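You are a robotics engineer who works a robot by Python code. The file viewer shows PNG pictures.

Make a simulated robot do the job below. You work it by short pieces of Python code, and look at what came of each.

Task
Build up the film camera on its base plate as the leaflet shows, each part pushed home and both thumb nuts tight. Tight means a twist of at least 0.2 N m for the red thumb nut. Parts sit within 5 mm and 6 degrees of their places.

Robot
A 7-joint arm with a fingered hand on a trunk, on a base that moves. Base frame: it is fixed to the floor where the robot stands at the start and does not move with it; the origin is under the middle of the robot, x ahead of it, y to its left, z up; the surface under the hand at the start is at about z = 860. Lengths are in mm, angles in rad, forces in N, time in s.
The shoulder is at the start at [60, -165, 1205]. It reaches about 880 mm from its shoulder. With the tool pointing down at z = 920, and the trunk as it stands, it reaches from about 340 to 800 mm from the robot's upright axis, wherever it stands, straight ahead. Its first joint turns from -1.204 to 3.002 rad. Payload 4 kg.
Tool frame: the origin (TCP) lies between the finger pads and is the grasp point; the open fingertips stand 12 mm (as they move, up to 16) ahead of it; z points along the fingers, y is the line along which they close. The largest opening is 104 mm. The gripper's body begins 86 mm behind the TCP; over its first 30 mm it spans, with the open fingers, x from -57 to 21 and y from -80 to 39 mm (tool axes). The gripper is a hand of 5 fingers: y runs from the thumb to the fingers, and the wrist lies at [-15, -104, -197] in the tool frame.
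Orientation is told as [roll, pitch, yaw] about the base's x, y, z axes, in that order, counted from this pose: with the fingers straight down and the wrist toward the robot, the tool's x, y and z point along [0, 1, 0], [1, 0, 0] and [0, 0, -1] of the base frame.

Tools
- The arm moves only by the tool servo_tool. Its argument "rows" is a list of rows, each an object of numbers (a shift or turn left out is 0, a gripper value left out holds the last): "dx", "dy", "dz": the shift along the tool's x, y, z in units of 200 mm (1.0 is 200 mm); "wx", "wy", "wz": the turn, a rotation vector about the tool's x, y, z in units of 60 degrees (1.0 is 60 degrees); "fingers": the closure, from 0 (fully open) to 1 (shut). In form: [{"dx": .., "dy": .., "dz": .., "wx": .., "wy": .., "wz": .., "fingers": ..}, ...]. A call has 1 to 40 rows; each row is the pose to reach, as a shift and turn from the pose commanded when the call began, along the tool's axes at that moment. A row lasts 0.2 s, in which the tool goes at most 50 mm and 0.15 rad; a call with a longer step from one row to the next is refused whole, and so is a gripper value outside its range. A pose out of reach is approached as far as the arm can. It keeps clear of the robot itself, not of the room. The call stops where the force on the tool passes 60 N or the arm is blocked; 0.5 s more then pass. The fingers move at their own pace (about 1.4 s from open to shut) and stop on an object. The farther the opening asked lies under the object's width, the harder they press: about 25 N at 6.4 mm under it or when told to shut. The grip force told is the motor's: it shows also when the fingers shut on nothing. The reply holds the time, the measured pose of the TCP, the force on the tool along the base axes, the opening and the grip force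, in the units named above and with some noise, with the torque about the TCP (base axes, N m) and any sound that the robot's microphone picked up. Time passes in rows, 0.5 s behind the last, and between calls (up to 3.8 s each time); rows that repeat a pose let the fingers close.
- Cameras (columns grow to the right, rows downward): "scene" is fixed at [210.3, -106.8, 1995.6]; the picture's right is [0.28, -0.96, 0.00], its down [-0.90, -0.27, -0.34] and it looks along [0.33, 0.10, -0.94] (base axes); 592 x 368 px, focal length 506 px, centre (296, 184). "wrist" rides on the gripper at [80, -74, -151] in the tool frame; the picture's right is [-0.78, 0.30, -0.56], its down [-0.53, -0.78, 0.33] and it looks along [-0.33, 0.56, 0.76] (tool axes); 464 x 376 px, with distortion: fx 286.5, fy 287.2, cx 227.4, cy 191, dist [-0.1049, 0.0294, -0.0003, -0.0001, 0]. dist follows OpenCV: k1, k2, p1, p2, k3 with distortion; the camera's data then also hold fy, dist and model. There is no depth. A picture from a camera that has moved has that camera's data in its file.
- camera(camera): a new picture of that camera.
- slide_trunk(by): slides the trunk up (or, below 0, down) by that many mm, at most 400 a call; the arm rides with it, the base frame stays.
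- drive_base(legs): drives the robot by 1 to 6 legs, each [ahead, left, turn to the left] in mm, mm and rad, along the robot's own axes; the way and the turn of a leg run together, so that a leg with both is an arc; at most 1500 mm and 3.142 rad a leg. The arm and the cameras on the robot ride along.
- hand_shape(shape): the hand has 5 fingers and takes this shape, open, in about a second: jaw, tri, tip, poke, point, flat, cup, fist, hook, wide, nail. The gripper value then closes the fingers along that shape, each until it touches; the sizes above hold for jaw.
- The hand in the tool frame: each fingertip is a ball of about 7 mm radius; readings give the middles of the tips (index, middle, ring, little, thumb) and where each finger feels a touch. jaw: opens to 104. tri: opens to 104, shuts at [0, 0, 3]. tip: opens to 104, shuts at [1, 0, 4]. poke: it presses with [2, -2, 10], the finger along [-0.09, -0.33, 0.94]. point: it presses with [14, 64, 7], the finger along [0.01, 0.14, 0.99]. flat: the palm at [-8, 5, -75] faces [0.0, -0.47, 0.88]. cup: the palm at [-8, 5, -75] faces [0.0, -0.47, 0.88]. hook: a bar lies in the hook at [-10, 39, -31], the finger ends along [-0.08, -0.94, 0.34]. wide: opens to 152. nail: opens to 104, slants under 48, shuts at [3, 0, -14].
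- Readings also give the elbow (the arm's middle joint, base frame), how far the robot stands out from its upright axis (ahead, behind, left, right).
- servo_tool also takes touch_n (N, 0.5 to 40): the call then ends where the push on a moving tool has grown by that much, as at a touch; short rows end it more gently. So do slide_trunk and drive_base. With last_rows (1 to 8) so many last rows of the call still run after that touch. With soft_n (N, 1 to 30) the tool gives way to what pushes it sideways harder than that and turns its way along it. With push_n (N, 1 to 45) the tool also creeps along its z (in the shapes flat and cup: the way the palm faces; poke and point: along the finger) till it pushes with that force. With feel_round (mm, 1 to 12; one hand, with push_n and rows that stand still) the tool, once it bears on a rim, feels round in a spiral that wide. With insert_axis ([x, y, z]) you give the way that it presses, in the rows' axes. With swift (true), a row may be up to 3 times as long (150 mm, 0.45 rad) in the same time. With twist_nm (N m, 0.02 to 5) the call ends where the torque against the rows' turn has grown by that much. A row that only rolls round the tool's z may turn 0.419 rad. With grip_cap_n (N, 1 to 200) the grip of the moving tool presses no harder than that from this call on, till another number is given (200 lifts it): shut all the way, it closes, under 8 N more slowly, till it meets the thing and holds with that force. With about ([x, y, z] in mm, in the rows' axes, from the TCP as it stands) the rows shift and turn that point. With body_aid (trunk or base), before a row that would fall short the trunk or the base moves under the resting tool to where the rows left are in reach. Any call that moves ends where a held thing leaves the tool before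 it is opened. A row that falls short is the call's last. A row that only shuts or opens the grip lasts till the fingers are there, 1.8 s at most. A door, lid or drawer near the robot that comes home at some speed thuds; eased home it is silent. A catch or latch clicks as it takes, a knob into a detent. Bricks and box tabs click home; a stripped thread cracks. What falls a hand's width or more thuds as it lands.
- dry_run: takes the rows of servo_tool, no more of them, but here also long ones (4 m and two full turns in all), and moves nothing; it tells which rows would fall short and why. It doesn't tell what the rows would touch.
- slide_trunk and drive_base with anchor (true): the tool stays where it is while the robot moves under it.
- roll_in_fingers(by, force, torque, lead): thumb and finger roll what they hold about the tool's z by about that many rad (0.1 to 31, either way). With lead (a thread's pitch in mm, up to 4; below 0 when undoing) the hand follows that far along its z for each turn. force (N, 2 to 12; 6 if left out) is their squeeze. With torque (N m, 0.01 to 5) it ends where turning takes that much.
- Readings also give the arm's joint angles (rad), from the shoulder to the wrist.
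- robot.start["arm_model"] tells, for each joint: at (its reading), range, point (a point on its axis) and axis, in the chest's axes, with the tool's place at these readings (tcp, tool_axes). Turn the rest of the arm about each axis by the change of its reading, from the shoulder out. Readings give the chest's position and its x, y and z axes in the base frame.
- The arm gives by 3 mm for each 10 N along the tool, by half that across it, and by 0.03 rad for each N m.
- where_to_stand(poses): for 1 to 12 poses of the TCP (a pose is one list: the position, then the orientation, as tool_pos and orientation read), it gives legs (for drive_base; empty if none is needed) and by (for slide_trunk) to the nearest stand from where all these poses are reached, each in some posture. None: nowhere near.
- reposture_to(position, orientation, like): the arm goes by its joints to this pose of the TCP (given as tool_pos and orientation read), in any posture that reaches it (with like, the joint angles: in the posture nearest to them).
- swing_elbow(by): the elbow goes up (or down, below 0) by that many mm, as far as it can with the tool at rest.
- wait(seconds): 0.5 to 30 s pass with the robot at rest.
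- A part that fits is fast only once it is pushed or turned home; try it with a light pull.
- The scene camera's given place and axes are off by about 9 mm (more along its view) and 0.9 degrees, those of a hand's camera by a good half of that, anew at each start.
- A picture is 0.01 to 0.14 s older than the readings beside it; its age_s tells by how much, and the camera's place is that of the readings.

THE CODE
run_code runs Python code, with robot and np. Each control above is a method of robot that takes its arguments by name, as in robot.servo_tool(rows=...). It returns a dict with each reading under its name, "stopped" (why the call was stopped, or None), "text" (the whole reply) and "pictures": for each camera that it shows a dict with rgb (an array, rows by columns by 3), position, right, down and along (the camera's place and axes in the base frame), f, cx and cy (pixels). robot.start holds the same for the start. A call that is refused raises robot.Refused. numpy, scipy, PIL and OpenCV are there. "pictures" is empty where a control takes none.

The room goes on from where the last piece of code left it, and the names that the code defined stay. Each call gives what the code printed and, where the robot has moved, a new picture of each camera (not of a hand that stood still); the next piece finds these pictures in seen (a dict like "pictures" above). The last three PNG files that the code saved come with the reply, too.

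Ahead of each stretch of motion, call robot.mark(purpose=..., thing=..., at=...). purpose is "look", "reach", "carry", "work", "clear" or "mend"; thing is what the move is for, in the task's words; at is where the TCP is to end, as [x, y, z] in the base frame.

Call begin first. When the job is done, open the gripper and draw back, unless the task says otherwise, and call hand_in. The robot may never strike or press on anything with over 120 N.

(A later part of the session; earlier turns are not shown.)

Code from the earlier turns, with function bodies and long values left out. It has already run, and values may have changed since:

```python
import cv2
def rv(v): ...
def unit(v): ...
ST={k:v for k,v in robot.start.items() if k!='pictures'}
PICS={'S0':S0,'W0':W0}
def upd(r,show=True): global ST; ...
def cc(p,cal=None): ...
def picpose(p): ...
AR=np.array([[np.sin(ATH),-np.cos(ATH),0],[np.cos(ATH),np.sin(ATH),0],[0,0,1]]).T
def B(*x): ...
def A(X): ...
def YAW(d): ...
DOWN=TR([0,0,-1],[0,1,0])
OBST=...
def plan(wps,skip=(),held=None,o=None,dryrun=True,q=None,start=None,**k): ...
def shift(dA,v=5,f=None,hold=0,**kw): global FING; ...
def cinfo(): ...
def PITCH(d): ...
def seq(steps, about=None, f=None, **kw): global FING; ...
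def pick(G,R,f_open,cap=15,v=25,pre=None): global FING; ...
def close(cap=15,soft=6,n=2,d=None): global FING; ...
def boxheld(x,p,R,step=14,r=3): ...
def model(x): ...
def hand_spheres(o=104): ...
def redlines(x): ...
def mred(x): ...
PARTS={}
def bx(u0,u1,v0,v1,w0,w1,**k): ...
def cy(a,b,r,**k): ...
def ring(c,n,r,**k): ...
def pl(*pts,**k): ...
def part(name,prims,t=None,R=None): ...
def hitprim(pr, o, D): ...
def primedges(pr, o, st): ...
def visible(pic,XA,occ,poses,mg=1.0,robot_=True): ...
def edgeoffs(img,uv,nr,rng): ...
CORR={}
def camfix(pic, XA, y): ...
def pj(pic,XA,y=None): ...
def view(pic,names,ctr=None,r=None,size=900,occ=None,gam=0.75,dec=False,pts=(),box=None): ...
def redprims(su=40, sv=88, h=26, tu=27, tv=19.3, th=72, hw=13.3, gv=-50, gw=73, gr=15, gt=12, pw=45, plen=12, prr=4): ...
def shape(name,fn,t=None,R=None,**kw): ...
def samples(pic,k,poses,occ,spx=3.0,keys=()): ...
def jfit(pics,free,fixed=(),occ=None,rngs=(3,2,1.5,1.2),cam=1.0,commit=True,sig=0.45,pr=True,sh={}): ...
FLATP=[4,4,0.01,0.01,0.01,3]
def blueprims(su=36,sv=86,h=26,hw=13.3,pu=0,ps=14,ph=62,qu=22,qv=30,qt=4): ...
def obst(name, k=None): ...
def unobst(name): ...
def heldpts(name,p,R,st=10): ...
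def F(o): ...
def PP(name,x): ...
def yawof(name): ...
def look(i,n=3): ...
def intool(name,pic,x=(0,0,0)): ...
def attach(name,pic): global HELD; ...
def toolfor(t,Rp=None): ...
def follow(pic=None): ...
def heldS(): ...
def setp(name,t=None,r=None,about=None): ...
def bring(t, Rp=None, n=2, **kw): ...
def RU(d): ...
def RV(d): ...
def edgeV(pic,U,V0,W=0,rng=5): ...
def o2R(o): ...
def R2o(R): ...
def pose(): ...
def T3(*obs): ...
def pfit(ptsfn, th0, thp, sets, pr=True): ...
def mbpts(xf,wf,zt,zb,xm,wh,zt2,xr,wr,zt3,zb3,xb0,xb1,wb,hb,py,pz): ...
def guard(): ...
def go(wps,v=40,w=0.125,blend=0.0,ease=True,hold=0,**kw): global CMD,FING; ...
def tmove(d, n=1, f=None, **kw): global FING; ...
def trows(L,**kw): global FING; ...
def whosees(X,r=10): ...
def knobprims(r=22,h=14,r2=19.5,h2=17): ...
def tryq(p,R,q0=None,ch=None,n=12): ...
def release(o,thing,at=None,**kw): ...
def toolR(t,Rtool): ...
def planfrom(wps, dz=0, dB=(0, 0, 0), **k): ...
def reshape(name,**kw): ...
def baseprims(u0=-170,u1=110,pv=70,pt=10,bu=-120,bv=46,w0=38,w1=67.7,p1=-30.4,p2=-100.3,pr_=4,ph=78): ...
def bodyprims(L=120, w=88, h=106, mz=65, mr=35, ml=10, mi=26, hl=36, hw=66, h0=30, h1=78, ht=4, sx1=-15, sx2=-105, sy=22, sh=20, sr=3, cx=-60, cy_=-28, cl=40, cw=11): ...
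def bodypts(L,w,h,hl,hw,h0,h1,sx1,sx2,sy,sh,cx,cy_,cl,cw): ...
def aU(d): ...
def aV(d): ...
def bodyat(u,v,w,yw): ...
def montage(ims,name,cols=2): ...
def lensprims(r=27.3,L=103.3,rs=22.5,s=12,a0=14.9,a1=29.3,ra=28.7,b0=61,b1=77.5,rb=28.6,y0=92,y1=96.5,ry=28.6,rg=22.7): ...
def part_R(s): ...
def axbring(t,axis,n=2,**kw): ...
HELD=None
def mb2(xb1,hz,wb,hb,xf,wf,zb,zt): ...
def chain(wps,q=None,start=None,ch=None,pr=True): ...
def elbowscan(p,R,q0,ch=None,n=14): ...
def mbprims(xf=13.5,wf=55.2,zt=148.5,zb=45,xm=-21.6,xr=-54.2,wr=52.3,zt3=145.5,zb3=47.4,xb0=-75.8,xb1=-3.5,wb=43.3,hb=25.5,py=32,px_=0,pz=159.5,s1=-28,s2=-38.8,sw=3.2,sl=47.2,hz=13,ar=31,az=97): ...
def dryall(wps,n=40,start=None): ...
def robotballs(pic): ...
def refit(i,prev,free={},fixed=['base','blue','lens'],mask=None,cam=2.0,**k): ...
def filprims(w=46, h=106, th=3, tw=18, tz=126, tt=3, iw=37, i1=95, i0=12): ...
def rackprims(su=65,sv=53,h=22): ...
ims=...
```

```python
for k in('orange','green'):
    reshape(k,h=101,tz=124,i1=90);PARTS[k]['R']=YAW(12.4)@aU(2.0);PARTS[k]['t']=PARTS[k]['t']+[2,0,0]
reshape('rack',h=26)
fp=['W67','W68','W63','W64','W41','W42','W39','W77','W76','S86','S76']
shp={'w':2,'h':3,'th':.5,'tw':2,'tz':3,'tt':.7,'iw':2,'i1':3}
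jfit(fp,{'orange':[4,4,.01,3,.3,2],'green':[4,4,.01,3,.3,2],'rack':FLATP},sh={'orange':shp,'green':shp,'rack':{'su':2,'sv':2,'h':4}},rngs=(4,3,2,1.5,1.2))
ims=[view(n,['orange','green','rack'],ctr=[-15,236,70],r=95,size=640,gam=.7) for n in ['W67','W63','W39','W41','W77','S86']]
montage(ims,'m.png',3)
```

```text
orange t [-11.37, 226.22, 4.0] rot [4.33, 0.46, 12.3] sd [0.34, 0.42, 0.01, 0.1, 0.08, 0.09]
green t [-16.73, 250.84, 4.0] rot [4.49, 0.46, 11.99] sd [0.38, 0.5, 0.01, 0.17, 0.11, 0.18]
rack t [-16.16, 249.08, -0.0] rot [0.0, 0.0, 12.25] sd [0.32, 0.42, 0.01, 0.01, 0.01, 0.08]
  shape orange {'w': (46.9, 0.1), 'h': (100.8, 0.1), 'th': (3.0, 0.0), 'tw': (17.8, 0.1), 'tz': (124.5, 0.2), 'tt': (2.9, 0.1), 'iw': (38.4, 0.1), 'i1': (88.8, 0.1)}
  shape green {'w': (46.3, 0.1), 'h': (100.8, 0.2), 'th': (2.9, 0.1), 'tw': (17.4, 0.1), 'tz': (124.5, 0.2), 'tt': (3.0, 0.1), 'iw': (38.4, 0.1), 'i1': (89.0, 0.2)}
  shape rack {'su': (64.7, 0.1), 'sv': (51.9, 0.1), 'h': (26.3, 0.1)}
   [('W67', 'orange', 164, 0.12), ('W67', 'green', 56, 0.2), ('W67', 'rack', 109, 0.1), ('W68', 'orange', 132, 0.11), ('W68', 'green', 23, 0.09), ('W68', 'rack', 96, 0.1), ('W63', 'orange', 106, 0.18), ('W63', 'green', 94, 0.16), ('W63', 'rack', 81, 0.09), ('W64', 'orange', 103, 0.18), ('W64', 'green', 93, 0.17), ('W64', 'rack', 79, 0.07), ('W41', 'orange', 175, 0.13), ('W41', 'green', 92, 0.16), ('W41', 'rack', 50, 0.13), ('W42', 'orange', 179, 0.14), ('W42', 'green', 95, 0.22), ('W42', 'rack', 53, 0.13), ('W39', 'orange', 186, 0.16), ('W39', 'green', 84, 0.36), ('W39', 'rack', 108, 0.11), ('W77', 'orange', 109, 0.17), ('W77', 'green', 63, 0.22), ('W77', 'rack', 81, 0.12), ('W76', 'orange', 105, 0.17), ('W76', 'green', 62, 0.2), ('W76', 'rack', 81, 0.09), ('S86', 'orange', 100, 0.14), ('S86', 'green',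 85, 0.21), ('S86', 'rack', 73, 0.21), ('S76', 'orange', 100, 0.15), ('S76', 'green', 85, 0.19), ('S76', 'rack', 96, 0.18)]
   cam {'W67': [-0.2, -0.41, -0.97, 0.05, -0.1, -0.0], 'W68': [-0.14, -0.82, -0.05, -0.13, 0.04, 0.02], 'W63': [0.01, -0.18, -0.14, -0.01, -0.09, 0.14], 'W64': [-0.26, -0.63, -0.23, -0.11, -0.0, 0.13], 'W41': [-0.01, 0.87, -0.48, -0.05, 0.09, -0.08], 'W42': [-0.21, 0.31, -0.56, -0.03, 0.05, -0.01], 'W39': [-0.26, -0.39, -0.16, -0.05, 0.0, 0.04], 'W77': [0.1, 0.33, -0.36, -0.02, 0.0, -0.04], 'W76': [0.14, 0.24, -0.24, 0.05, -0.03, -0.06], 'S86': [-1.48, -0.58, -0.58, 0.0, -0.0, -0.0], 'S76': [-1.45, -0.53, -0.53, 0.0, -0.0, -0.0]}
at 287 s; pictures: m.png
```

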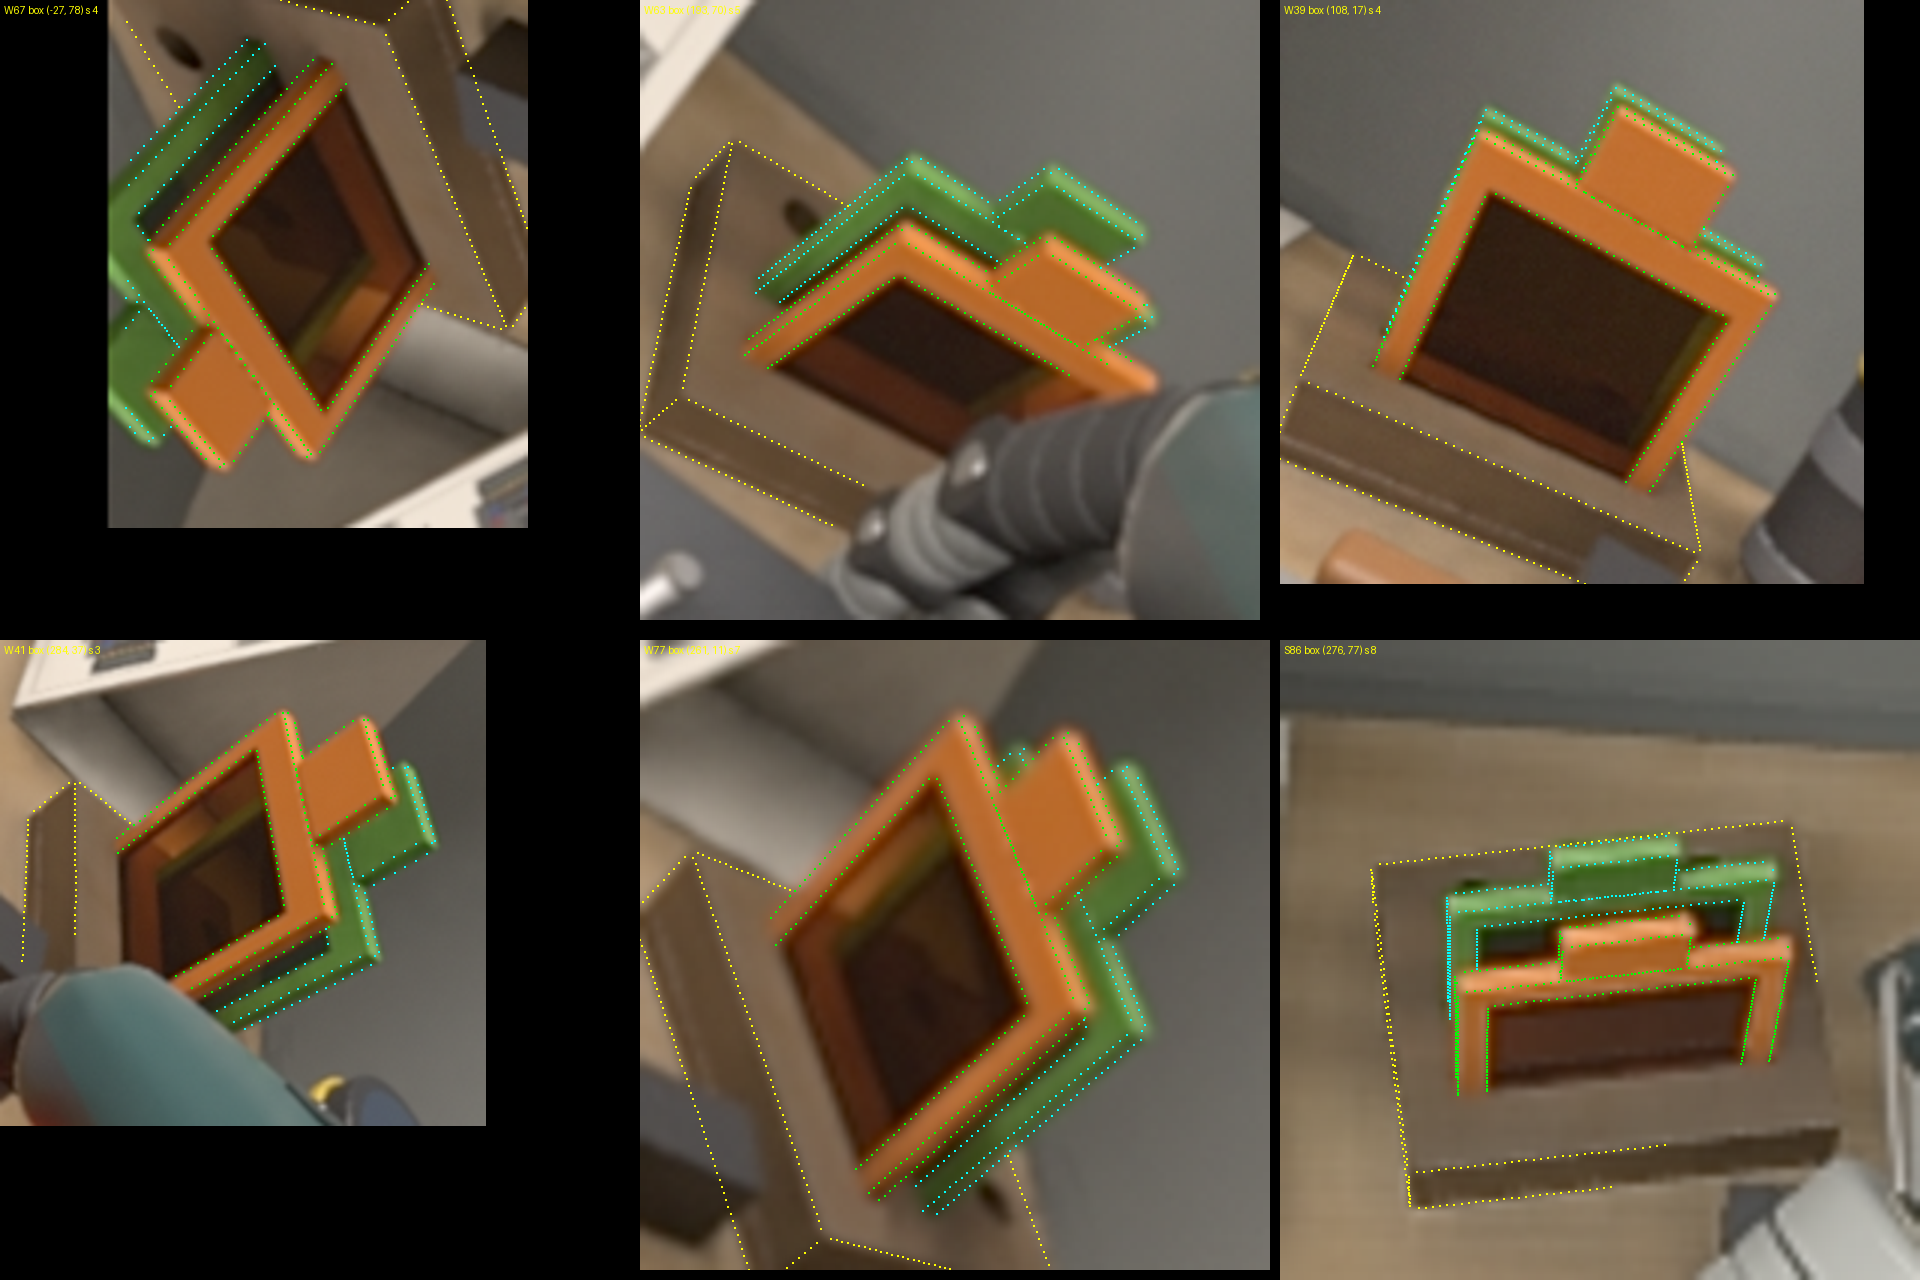

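```python
for k in ['orange','orangetab','green','greentab','rack']: OBST.pop(k,None)
for k in ['orange','green','rack']: obst(k)
Pm=(PARTS['mbox']['t'].copy(),PARTS['mbox']['R'].copy());setp('mbox',[153,0,38],[0,.8,0]);obst('mbox');PARTS['mbox']['t'],PARTS['mbox']['R']=Pm
p,R=pose()
for lean in (0,12):
    Rg=AR@aU(0)@YAW(12.3)@aU(lean)@AR.T@YAW(-90)@DOWN
    pg=B(PP('orange',(0,0,124.5-6)));print('lean',lean,A(pg),np.round(AR.T@Rg,2))
    wp=[(p+AR@[5,0,0],R,0.05),(p+AR@[5,0,45],R,.05),(B(40,150,215),Rg,.3),(pg+[0,0,30],Rg,F(52))]
    ps,qs=plan(wp,blend=1.5,skip=['mbox#0','mbox#1'])
    plan([(pg,Rg),(pg+[0,0,40],Rg)],o=50,q=qs[-1],start=(pg+[0,0,30],Rg),skip=['orange#0','orange#1'])
```

```text
lean 0 [ -9.46 217.45 122.16] [[-0.21  0.98  0.  ]
 [ 0.98  0.21  0.  ]
 [ 0.    0.   -1.  ]]
rows 17 err 0.0 q [1.11, 0.54, -1.27, 1.19, 0.59, -1.74, 1.95] margin [1.82, 0.94, 1.3, 0.51, 1.98, 0.07, 0.76] elbowA [ 61.44 -89.02 386.11]
clear: [('lens#4', 5, 'row3', 's17'), ('lens#1', 6, 'row2', 's17'), ('mbox#4', 7, 'row1', 's6'), ('mbox#5', 8, 'row9', 's5'), ('lens#3', 8, 'row5', 's17')]
every row is in reach

rows 4 err 0.0 q [1.14, 0.55, -1.29, 1.21, 0.62, -1.75, 1.96] margin [1.83, 0.93, 1.28, 1.13, 2.25, 0.26, 1.04] elbowA [ 64.48 -87.43 393.41]
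clear: [('green#1', 12, 'row1', 's0'), ('leaflet', 21, 'row1', 's26'), ('green#0', 24, 'row1', 's0'), ('wall', 42, 'row0', 's26'), ('rack#0', 99, 'row1', 's0')]
lean 12 [ -9.46 217.45 122.16] [[-0.21  0.98 -0.04]
 [ 0.96  0.21  0.2 ]
 [ 0.21  0.   -0.98]]
rows 17 err 0.0 q [1.01, 0.63, -1.19, 1.39, 0.47, -1.65, 2.11] margin [1.82, 1.03, 1.37, 0.5, 1.99, 0.14, 0.76] elbowA [  89.8  -116.51  368.97]
clear: [('lens#4', 5, 'row3', 's17'), ('lens#1', 6, 'row2', 's17'), ('mbox#5', 7, 'row9', 's5'), ('mbox#4', 7, 'row1', 's6'), ('lens#3', 8, 'row5', 's17')]
every row is in reach

rows 4 err 0.0 q [1.03, 0.64, -1.19, 1.4, 0.48, -1.67, 2.1] margin [1.94, 1.02, 1.36, 1.11, 2.38, 0.34, 0.88] elbowA [  91.93 -115.44  373.57]
clear: [('green#1', 12, 'row1', 's0'), ('green#0', 26, 'row1', 's0'), ('leaflet', 56, 'row1', 's26'), ('wall', 77, 'row0', 's26'), ('rack#0', 98, 'row1', 's5')]
at 287 s; pictures: scene, wrist
```

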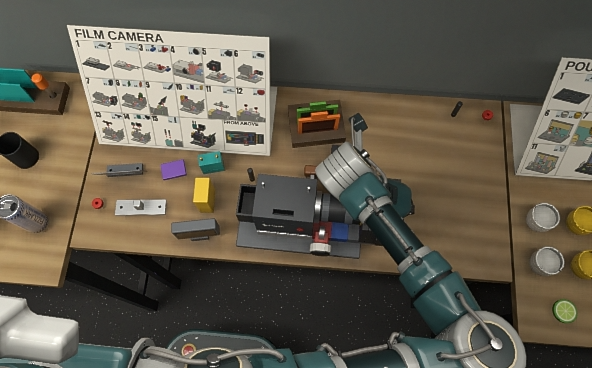

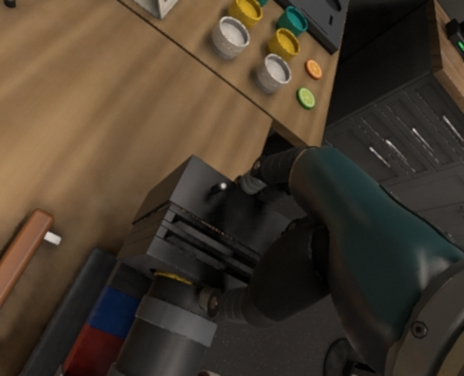

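```python
p,R=pose()
robot.mark(purpose='clear',thing='matte box',at=(p+AR@[7,0,45]).round().tolist())
z3=(0,0,0)
seq([((2,0,-1),z3,1.0),((3,0,-2),z3,0.42),((4,0,-2),z3,0.28),((6,0,-2),z3,0.14),((7,0,-1),z3,0.02),((7,0,0),z3,0.02)]);cinfo()
pics=look(87);CORR['W87']=CORR['W86'].copy();setp('mbox',[153.5,0.5,37],[0.5,1,0])
jfit(pics,{'mbox':[3,3,3,3,3,3],'blue':[2,.3,.3,.3,.3,.3]},fixed=['base','lens'],cam=2,rngs=(4,2,1.5,1.2))
c_,Rt=intool('mbox','W87')
print(PP('mbox',(-76.9,0,13)),[np.round((np.array(x)-c_)@Rt,1).tolist() for x in ST['fingertips']])
montage([view('W87',['mbox','blue','base','lens'],size=1000,box=(10,120,330,376),gam=.6)],'m.png')
```

```text
t 289.0 pos [542.3, -170.3, 1038.8] ori [  0.4    5.96 -79.24] F [0.1, 0.1, 0.5] T [-0.03, -0.01, 0.0] open 95.9 grip 0.0 | stop: None 
  moved [ 6.09 -1.01 -1.59] [-0.19 -0.05  0.46] nowA [130.5   -3.6  176.99] FA [-0.08  0.12  0.5 ] TA [0.0, -0.03, 0.0]
  tips [[8.1, 54.3, 3.7], [-9.3, 58.7, 4.1], [0.3, -58.0, 2.1]] touch [None, None, None, None, None] dz [None, None, None, None, None]
mbox t [150.22, 1.66, 29.52] rot [1.65, 3.76, 0.1] sd [0.32, 0.23, 0.51, 0.09, 0.13, 0.13]
blue t [57.91, 0.61, 52.32] rot [0.36, -0.57, 0.36] sd [0.18, 0.14, 0.29, 0.27, 0.28, 0.21]
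   [('W87', 'mbox', 317, 0.22), ('W87', 'blue', 52, 0.27), ('W87', 'base', 77, 0.24), ('W87', 'lens', 141, 0.26), ('S87', 'mbox', 2, 0.39), ('S87', 'blue', 32, 0.21), ('S87', 'base', 196, 0.26), ('S87', 'lens', 39, 0.23)]
   cam {'W87': [-1.04, 0.33, -1.88, -0.8, 0.08, 0.32], 'S87': [-1.65, -0.63, -2.71, 0.0, -0.0, -0.0]}
[74.33  1.08 47.53] [[25.7, 7.9, 141.0], [29.8, -9.6, 140.5], [-34.8, -24.2, 202.5], [-35.0, -34.2, 208.9], [-86.6, 2.0, 146.7]]
at 289 s; pictures: scene, wrist, m.png
```

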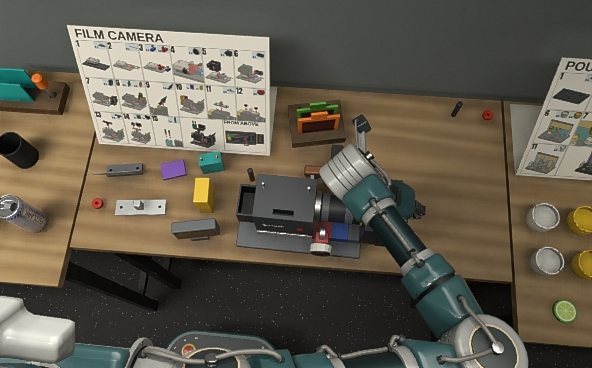

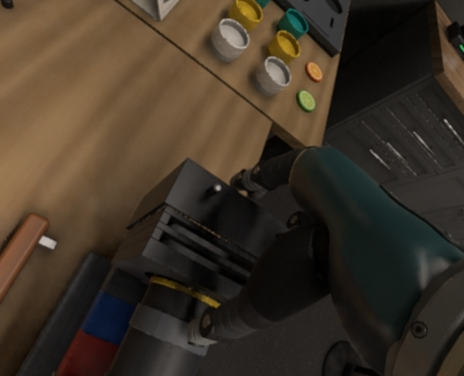

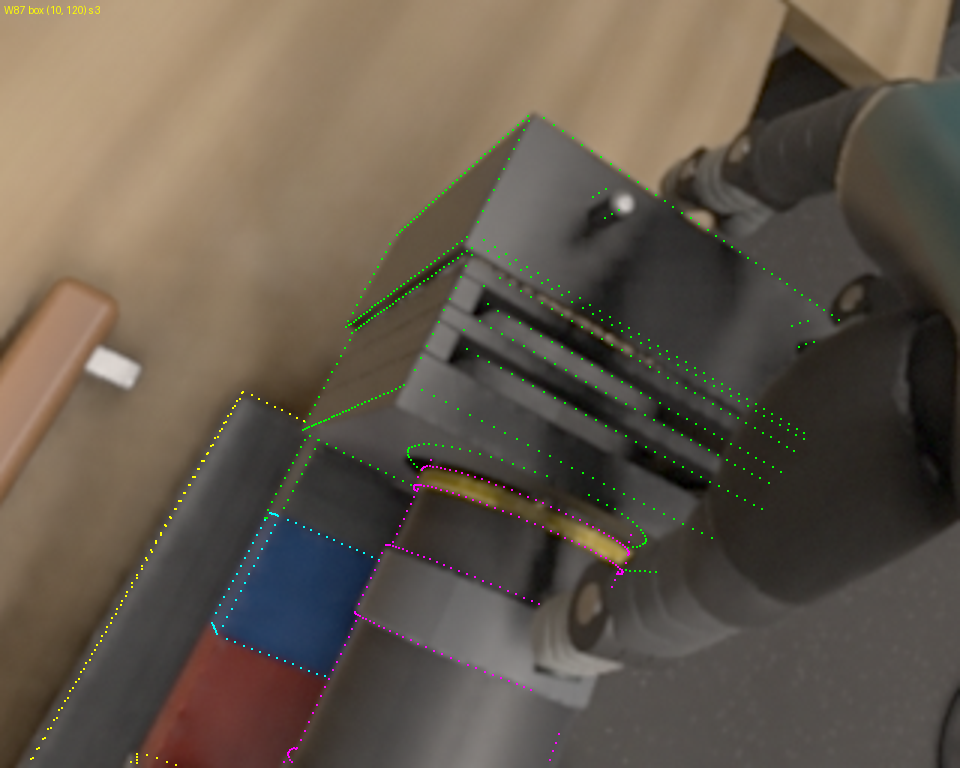

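```python
CORR['W87']=CORR['W86'].copy();setp('mbox',[153,1.3,38.5],[1,0,0])
jfit(pics,{'mbox':[3,3,3,3,3,3],'blue':[2,.3,.3,.3,.3,.3]},fixed=['base','lens'],cam=2,rngs=(2.5,2,1.5,1.2))
c_,Rt=intool('mbox','W87')
print(PP('mbox',(-76.9,0,13)),[np.round((np.array(x)-c_)@Rt,1).tolist() for x in ST['fingertips']])
montage([view('W87',['mbox','blue','base','lens'],size=1000,box=(10,120,330,376),gam=.6)],'m.png')
obst('mbox');p,R=pose()
Rg=AR@YAW(12.3)@aU(12)@AR.T@YAW(-90)@DOWN
pg=B(PP('orange',(0,0,124.5-6)));upf=AR@PARTS['orange']['R'][:,2]
wp=[(p+AR@[1,0,50],R,.02,25),(B(40,150,215),Rg,.02),(pg+upf*32,Rg,.02)]
ps,qs=plan(wp,blend=1.5)
```

```text
mbox t [151.69, 1.65, 39.04] rot [1.0, 0.61, -0.38] sd [0.24, 0.22, 0.48, 0.08, 0.11, 0.11]
blue t [58.0, 0.81, 52.23] rot [0.57, -0.62, 0.48] sd [0.19, 0.13, 0.29, 0.27, 0.29, 0.22]
   [('W87', 'mbox', 384, 0.18), ('W87', 'blue', 36, 0.21), ('W87', 'base', 77, 0.25), ('W87', 'lens', 137, 0.25), ('S87', 'blue', 32, 0.22), ('S87', 'base', 196, 0.25), ('S87', 'lens', 39, 0.24)]
   cam {'W87': [-1.1, 0.46, -1.74, -0.83, 0.07, 0.31], 'S87': [-1.67, -0.6, -2.76, 0.0, -0.0, -0.0]}
[74.93  1.93 52.87] [[32.0, 6.4, 129.7], [36.2, -11.1, 128.8], [-24.7, -26.9, 194.1], [-24.5, -37.0, 200.4], [-79.8, -0.5, 141.6]]
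rows 11 err 0.0 q [0.98, 0.63, -1.16, 1.4, 0.45, -1.66, 2.09] margin [1.82, 1.04, 1.41, 0.5, 1.99, 0.14, 0.79] elbowA [  88.33 -120.78  366.09]
clear: [('mbox#5', 11, 'row3', 's5'), ('mbox#0', 12, 'row0', 's5'), ('lens#3', 15, 'row0', 's17'), ('lens#1', 16, 'row0', 's17'), ('mbox#1', 16, 'row0', 's17')]
every row is in reach
at 289 s; pictures: scene, wrist, m.png
```

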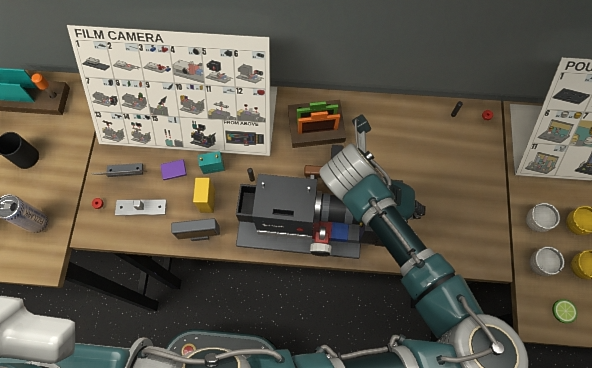

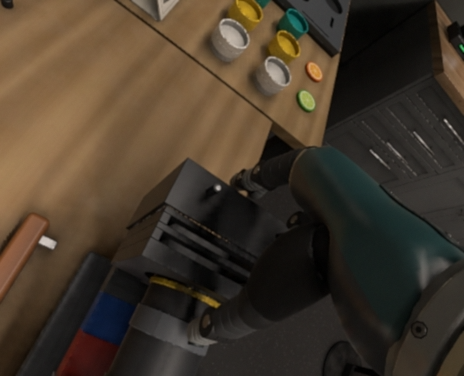

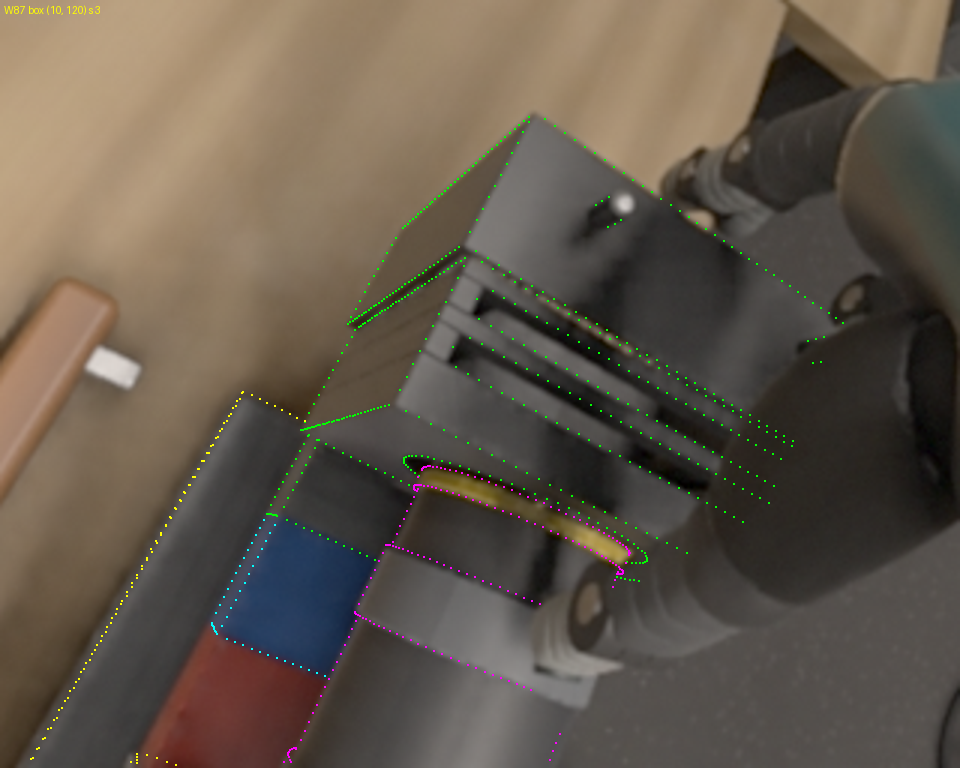

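```python
robot.mark(purpose='reach',thing='orange filter',at=pg.round().tolist())
wp=[(p+AR@[1,0,55],R,.02,25),(B(40,150,215),Rg,.0),(pg+upf*34,Rg,.0)]
go(wp,blend=1.5)
upd(robot.hand_shape(shape='tip'));FING=0.0;print(ST['fingertips'])
pics=look(88,4)
jfit(pics,{'orange':[2,2,.5,1,.3,1],'green':[2,2,.5,1,.3,1],'mbox':[2,2,2,1,1,1]},fixed=['rack','base','blue','lens','body'],cam=1.5,rngs=(4,3,2,1.5,1.2))
c_,Rt=intool('orange','W88',(0,0,118.5));print(c_,np.round(Rt,3))
montage([view('W88',['orange','green','rack'],size=1000,gam=.7),view('S88',['mbox','blue','lens','base','body'],ctr=[80,0,100],r=150,size=900,gam=.6)],'m.png')
```

```text
t 291.7 pos [728.6, 10.1, 1017.9] ori [ 11.97   0.17 -66.75] F [0.3, 0.0, 0.2] T [0.03, -0.01, 0.02] open 102.5 grip 0.0 | stop: None 
  atA [ -8.9  214.38 155.49] errA [ 0.02 -0.56 -0.57] [-0.04  0.22 -0.23] FA [0.06 0.29 0.2 ] q [0.944, 0.621, -1.08, 1.419, 0.401, -1.698, 2.059]
t 292.6 pos [729.1, 10.2, 1018.0] ori [ 12.09   0.17 -66.75] F [0.4, 0.2, 0.1] T [-0.01, 0.0, -0.01] open 97.2 grip 0.0 | stop: None 
[[0.6, 58.1, 1.3], [-9.0, -3.4, -44.9], [-24.8, -6.6, -55.7], [-35.5, -8.1, -61.7], [0.7, -58.7, 2.1]]
orange t [-10.86, 225.69, 3.41] rot [4.27, 0.48, 12.19] sd [0.3, 0.27, 0.44, 0.19, 0.2, 0.13]
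green t [-16.9, 249.92, 3.88] rot [4.19, 0.23, 12.39] sd [0.38, 0.25, 0.44, 0.18, 0.22, 0.12]
mbox t [152.57, 0.64, 38.81] rot [1.04, 0.47, -0.19] sd [1.13, 1.32, 0.55, 0.54, 0.44, 0.41]
   [('W88', 'orange', 194, 0.22), ('W88', 'green', 177, 0.22), ('W88', 'mbox', 24, 0.22), ('W88', 'rack', 136, 0.16), ('W88', 'base', 13, 0.75), ('W88', 'body', 1, 0.23), ('S88', 'orange', 9, 0.3), ('S88', 'mbox', 67, 0.17), ('S88', 'rack', 13, 0.13), ('S88', 'base', 80, 0.28), ('S88', 'body', 141, 0.2)]
   cam {'W88': [-0.27, 0.5, 0.99, -0.17, 0.15, 0.03], 'S88': [-1.57, -1.02, 0.78, 0.0, -0.0, 0.0]}
[-4.6   1.11 33.35] [[ 0.    0.99  0.14]
 [ 1.   -0.   -0.  ]
 [-0.    0.14 -0.99]]
at 297 s; pictures: scene, wrist, m.png
```

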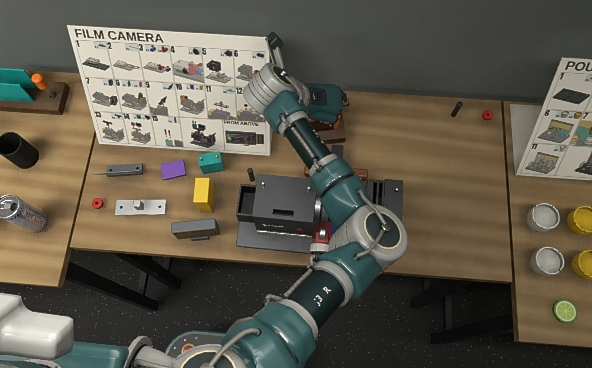

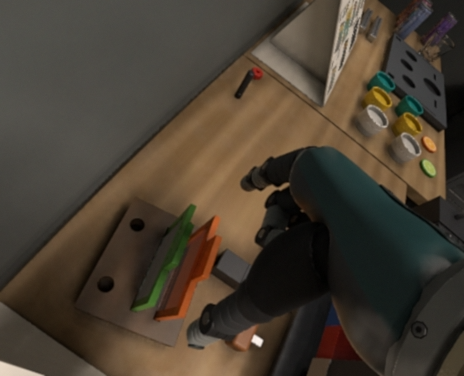

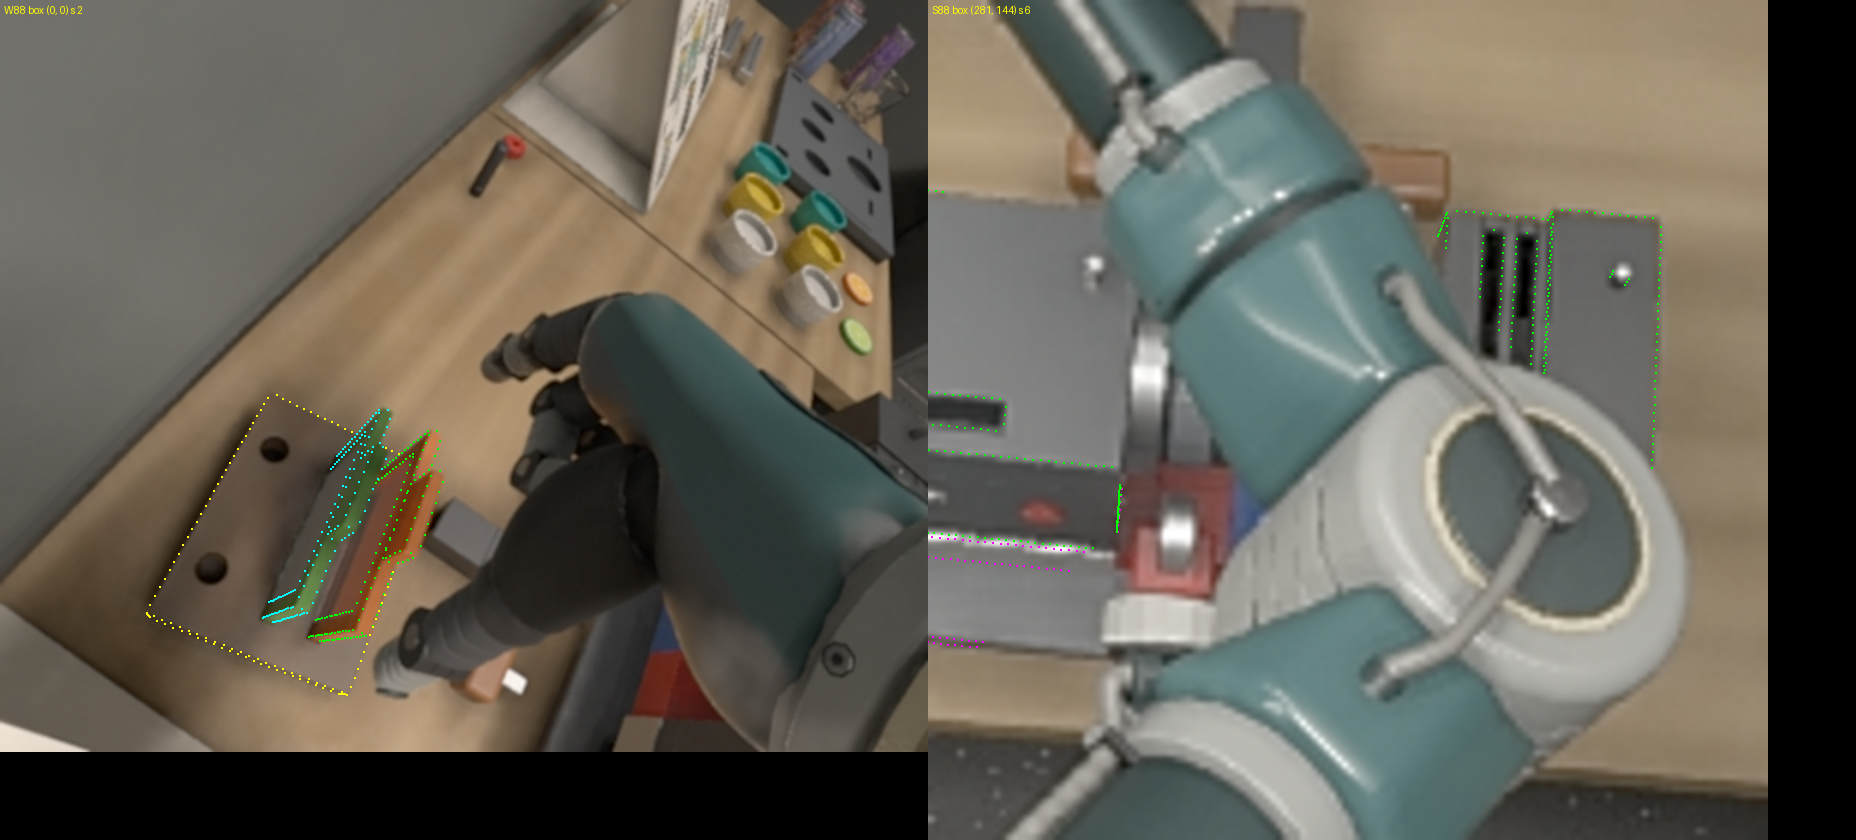

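```python
d=np.array([-5.6,1.1,31.3])
trows([(*(d*s),F(o)) for s,o in((.2,88),(.5,72),(.8,58),(1,50),(1,50))],touch_n=3);print(ST['fingertips'])
pics=look(89,4)
jfit(pics[:1],{'orange':[2,2,.5,1,.3,1],'green':[2,2,.5,1,.3,1]},fixed=['rack'],cam=1.5,rngs=(3,2,1.5,1.2))
def tipsin(name,pic):
    c_,Rt=intool(name,pic);T=[ST['fingertips'][i] for i in ((0,4) if ST['shape'] in('tip','nail') else (0,1,4))]
    print('tips in',name,[np.round((np.array(x)-c_)@Rt,1).tolist() for x in T],'touch',[np.round((np.array(x)-c_)@Rt,1).tolist() for x in (ST.get('touch') or []) if x is not None])
tipsin('orange','W89')
p,R=picpose('W89')
montage([view('W89',['orange','green','rack'],size=1200,gam=.7,box=(100,150,340,376),pts=[A(p+R@np.array(ST['fingertips'][i])) for i in(0,4)])],'m.png')
```

```text
t 300.5 pos [730.2, 10.3, 987.9] ori [ 11.97   0.17 -66.75] F [0.2, -0.4, -0.7] T [0.0, -0.01, 0.0] open 50.2 grip 0.1 | stop: None 
[[-0.1, 31.3, 3.4], [-9.4, -4.4, -47.1], [-24.8, -6.6, -55.7], [-35.5, -8.1, -61.7], [0.6, -34.4, 2.4]]
orange t [-11.39, 223.99, 3.56] rot [3.71, 0.55, 12.43] sd [0.31, 0.28, 0.41, 0.22, 0.2, 0.15]
green t [-17.26, 248.76, 3.9] rot [3.86, 0.22, 12.66] sd [0.37, 0.23, 0.44, 0.21, 0.21, 0.12]
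   [('W89', 'orange', 187, 0.2), ('W89', 'green', 209, 0.24), ('W89', 'rack', 124, 0.14)]
   cam {'W89': [-0.2, 0.21, -3.48, -0.03, -0.13, 0.15]}
tips in orange [[30.8, -1.3, 119.9], [-34.9, -0.1, 121.2]] touch []
at 301 s; pictures: scene, wrist, m.png
```

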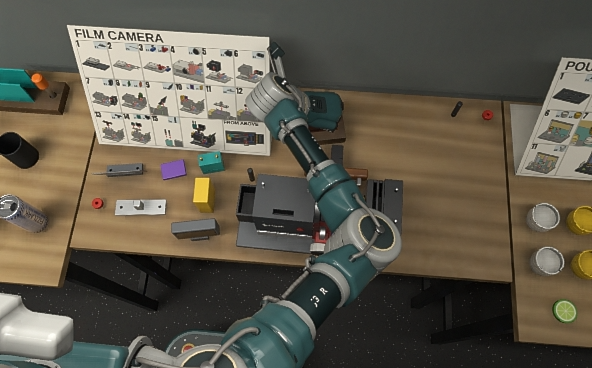

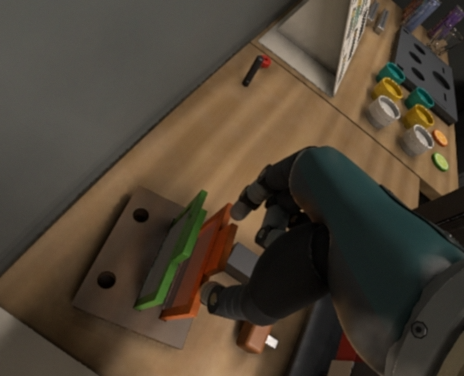

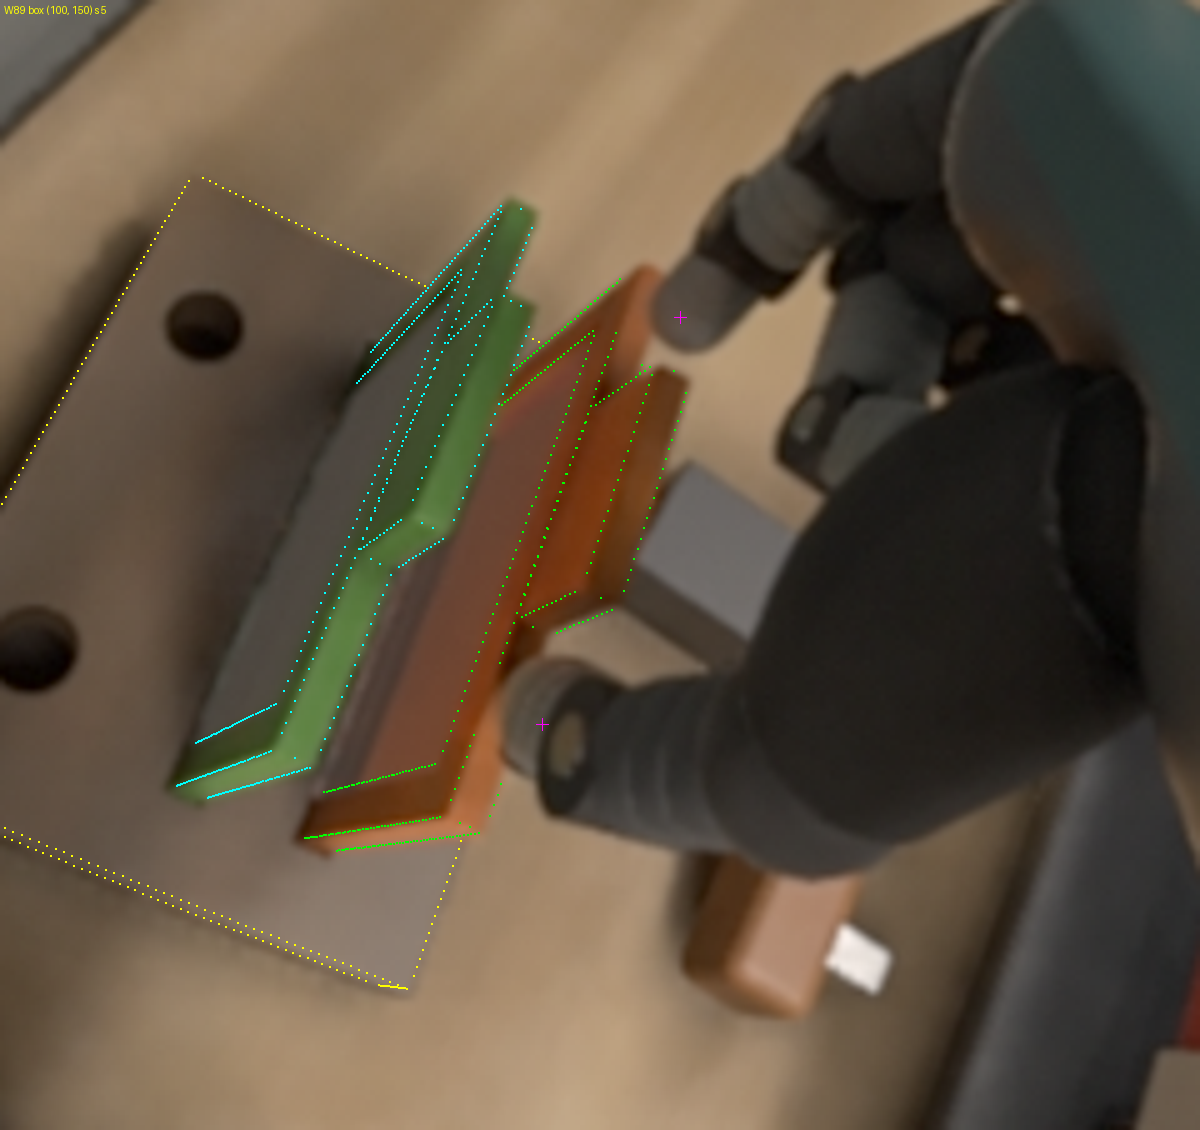

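```python
close(soft=6,d=(0.9,0,2.6))
pics=look(90,4)
jfit(pics[:1],{'orange':[2,2,1,3,1,3],'green':[2,2,.5,1,.3,1]},fixed=['rack'],cam=1.0,rngs=(3,2,1.5,1.2))
tipsin('orange','W90');attach('orange','W90')
p,R=picpose('W90')
montage([view('W90',['orange','green','rack'],size=1200,gam=.7,box=(100,150,340,376),pts=[A(p+R@np.array(ST['fingertips'][i])) for i in(0,4)])],'m.png')
```

```text
t 302.2 pos [732.8, 12.1, 983.9] ori [ 12.09   0.17 -66.75] F [0.7, -0.4, 0.3] T [0.02, 0.0, 0.01] open 33.1 grip 5.9 | stop: None 
  tips [[1.4, 21.5, 4.0], [-9.1, -4.2, -51.3], [0.3, -24.2, 3.1]] touch [[1.9, 16.9, 4.4], None, None, None, [-0.5, -18.8, 2.7]] dz [0.4, None, None, None, -0.4]
orange t [-11.49, 222.97, 3.39] rot [3.19, -0.1, 10.53] sd [0.49, 0.43, 0.89, 0.3, 0.34, 0.18]
green t [-18.98, 247.82, 3.81] rot [3.55, 0.16, 13.71] sd [0.42, 0.26, 0.47, 0.19, 0.23, 0.16]
   [('W90', 'orange', 102, 0.21), ('W90', 'green', 188, 0.3), ('W90', 'rack', 130, 0.14)]
   cam {'W90': [0.51, 0.65, 1.14, 0.1, 0.03, 0.09]}
tips in orange [[24.5, 3.8, 114.2], [-21.2, 1.6, 115.4]] touch [[19.8, 4.3, 113.9], [-15.8, 0.9, 115.6]]
held orange at [-19.38  -1.67 116.61] rot off deg [-0.78 -8.8   1.22]
at 302 s; pictures: scene, wrist, m.png
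```

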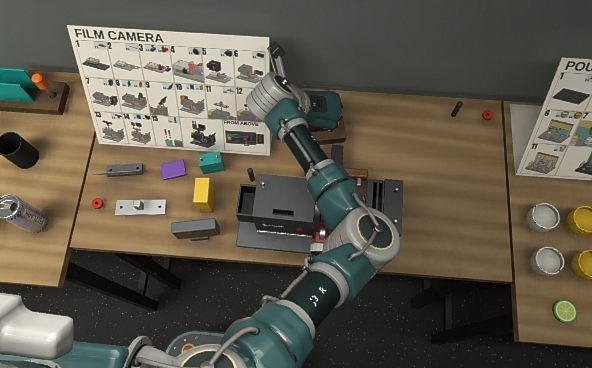

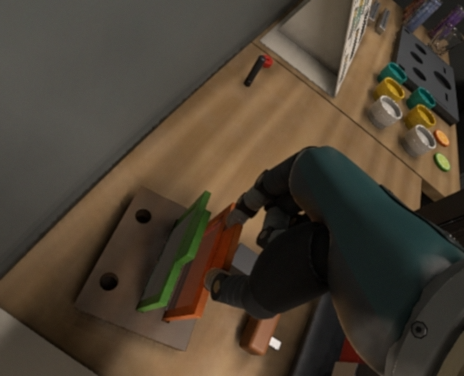

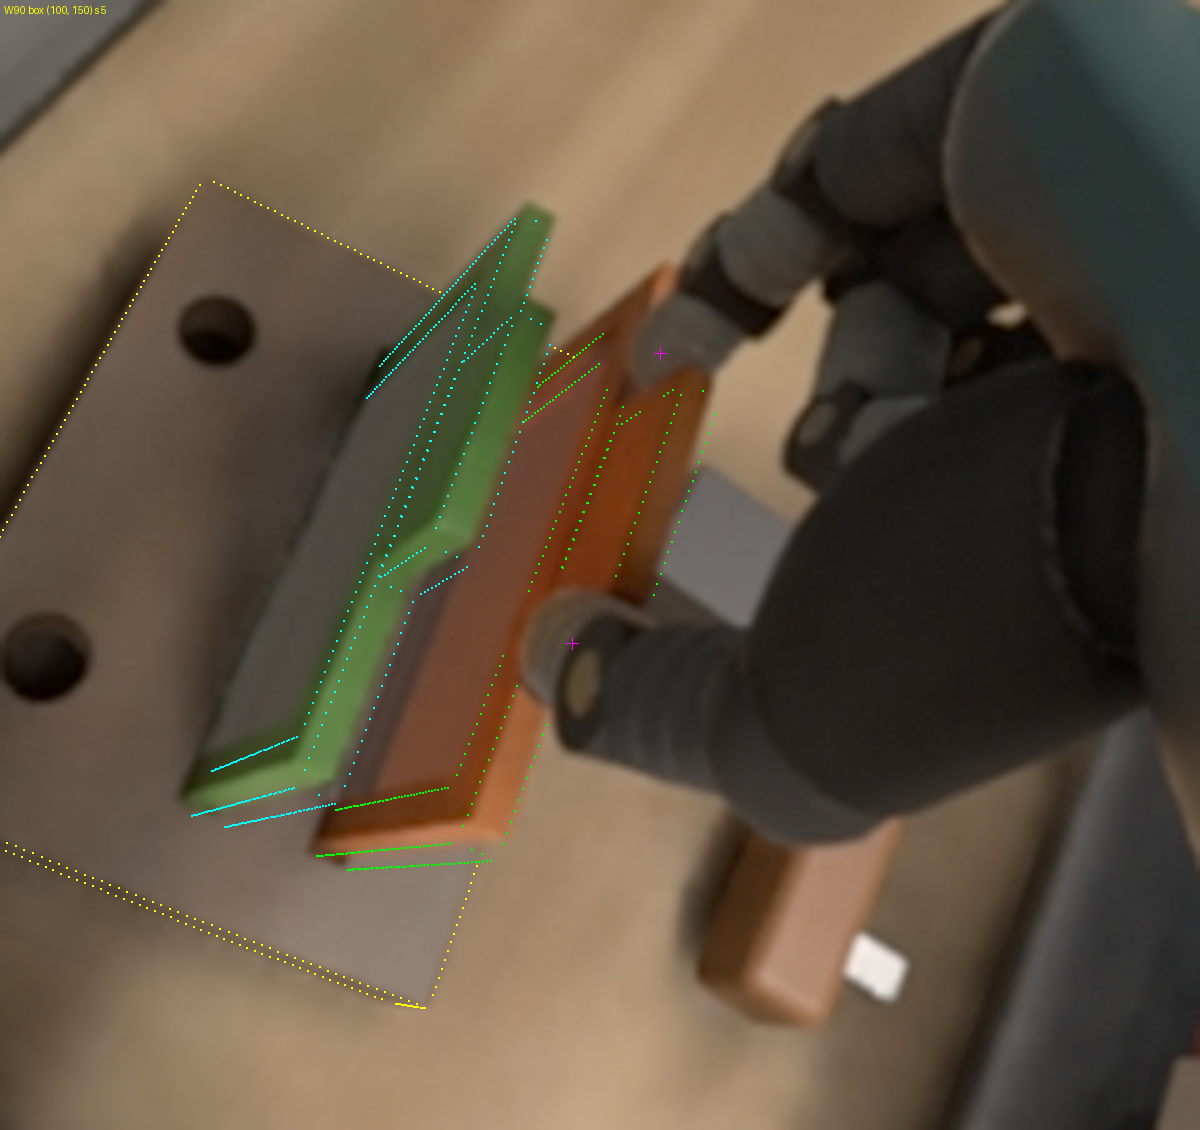

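```python
def gradimg(pic):
    P=PICS[pic]
    if 'gr' not in P:
        I=cv2.GaussianBlur(P['fl'].astype(np.float32),(0,0),0.6);P['gr']=(cv2.Sobel(I,cv2.CV_32F,1,0,ksize=1)/2,cv2.Sobel(I,cv2.CV_32F,0,1,ksize=1)/2)
    return P['gr']
def esc(pic,X,T,y=None,d=(0,0)):
    uv=pj(pic,X,y);t=pj(pic,X+T*0.5,y)-uv;t/=np.linalg.norm(t,axis=1)[:,None]+1e-9;gx,gy=gradimg(pic);u=(uv+d).astype(np.float32)[None]
    a=cv2.remap(gx,u[...,0],u[...,1],cv2.INTER_LINEAR)[0];b=cv2.remap(gy,u[...,0],u[...,1],cv2.INTER_LINEAR)[0]
    return np.sqrt(np.linalg.norm(-a*t[:,1:]+b*t[:,:1],axis=1)).sum()
def smp(pic,names,occ=()):
    poses={k:(v['t'],v['R']) for k,v in PARTS.items()};X=[];T=[]
    for k in names:
        P,Tg,_=samples(pic,k,poses,list(names)+list(occ),spx=2.0);t,R=poses[k];X.append(t+P@R.T);T.append(Tg@R.T)
    return np.concatenate(X),np.concatenate(T)
def camsearch(pic,names,occ=(),r=6):
    # coarse search of this picture's correction (a sideways shift), on parts that stand still
    X,T=smp(pic,names,occ);c=cc(pic);o=A(c['position']);d=unit(X.mean(0)-o);a=unit(np.cross(d,[0.1,0.2,1]));b=np.cross(d,a);y0=CORR.get(pic,np.zeros(6))
    S=[(esc(pic,X,T,y0+np.r_[a*i+b*j,0,0,0])*(1-0.001*(i*i+j*j)),i,j) for i in np.arange(-r,r+.1,.5) for j in np.arange(-r,r+.1,.5)];s,i,j=max(S)
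    CORR[pic]=y0+np.r_[a*i+b*j,0,0,0];print('camsearch',pic,np.round(CORR[pic],1),'score %.2f'%(s/len(X)))
def partsearch(pics,name,sd,about=(0,0,0),occ=(),n=1500,seed=0):
    # random search of a part's pose; sd: 3 shifts (mm) and 3 turns (deg) in the work frame about a part point
    from scipy.optimize import minimize as mz
    D_=[(p,)+smp(p,[name],occ) for p in pics];D_=[d for d in D_ if len(d[1])];c=PP(name,about);sd=np.array(sd,float);N=sum(len(d[1]) for d in D_)
    def f(x):
        z=x*sd;Q=rv(np.radians(z[3:]));return -sum(esc(p,c+(X-c)@Q.T+z[:3],T@Q.T) for p,X,T in D_)/N*(1-0.004*x@x)
    rng=np.random.default_rng(seed);Xs=np.r_[np.zeros((1,6)),rng.normal(size=(n,6))];v=np.array([f(x) for x in Xs])
    res=[mz(f,Xs[i],method='Nelder-Mead',options=dict(maxfev=250,initial_simplex=np.r_[Xs[i][None],Xs[i]+0.25*np.eye(6)])) for i in np.argsort(v)[:5]];b=min(res,key=lambda r:r.fun)
    z=b.x*sd;Q=rv(np.radians(z[3:]));P=PARTS[name];P['t']=c+Q@(P['t']-c)+z[:3];P['R']=Q@P['R'];print('partsearch',name,np.round(z,1),'score %.2f from %.2f'%(-b.fun,-v[0]),[round(-r.fun,2) for r in res])
setp('green',[-16.8,250.3,4],[4.3,.4,12.2]);setp('orange',[-11.1,225.9,4],[4.3,.45,12.3]);CORR.pop('W90',None)
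camsearch('W90',['green','rack'],['orange'])
jfit(['W90'],{'green':[.5,.5,.3,.3,.2,.3]},fixed=['rack'],occ=['orange','green','rack'],cam=1.5,rngs=(1.5,1.2))
partsearch(['W90'],'orange',[1,1,.5,1.5,.7,1],about=(0,0,15),occ=['green','rack'])
jfit(['W90'],{'orange':[1,1,.7,2,1,2],'green':[.5,.5,.3,.3,.2,.3]},fixed=['rack'],cam=1.5,rngs=(1.5,1.2))
tipsin('orange','W90');attach('orange','W90')
montage([view('W90',['orange','green','rack'],size=1200,gam=.7,box=(100,150,340,376),pts=[A(p+R@np.array(ST['fingertips'][i])) for i in(0,4)])],'m.png')
```

```text
camsearch W90 [0.4 1.3 0.1 0.  0.  0. ] score 3.21
green t [-17.13, 250.1, 3.92] rot [4.16, 0.32, 12.28] sd [0.26, 0.19, 0.28, 0.17, 0.16, 0.11]
   [('W90', 'green', 207, 0.27), ('W90', 'rack', 129, 0.14)]
   cam {'W90': [0.95, 0.98, 1.39, 0.03, 0.12, 0.09]}
partsearch orange [ 0.9 -0.4 -0.  -0.7 -0.  -0.4] score 3.63 from 3.16 [np.float64(3.62), np.float64(3.63), np.float64(3.63), np.float64(3.62), np.float64(3.63)]
orange t [-8.95, 224.84, 3.21] rot [3.4, -0.05, 12.08] sd [0.35, 0.32, 0.61, 0.24, 0.25, 0.17]
green t [-17.1, 250.05, 3.88] rot [4.1, 0.3, 12.29] sd [0.26, 0.19, 0.28, 0.17, 0.16, 0.11]
   [('W90', 'orange', 152, 0.23), ('W90', 'green', 207, 0.27), ('W90', 'rack', 129, 0.13)]
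   cam {'W90': [1.05, 0.75, 1.27, 0.08, 0.14, 0.09]}
tips in orange [[21.3, 2.3, 114.5], [-24.4, 1.3, 115.7]] touch [[16.7, 2.9, 114.3], [-19.0, 0.5, 115.9]]
held orange at [-18.14   1.18 117.07] rot off deg [-0.48 -8.58 -0.3 ]
at 302 s; pictures: m.png
```

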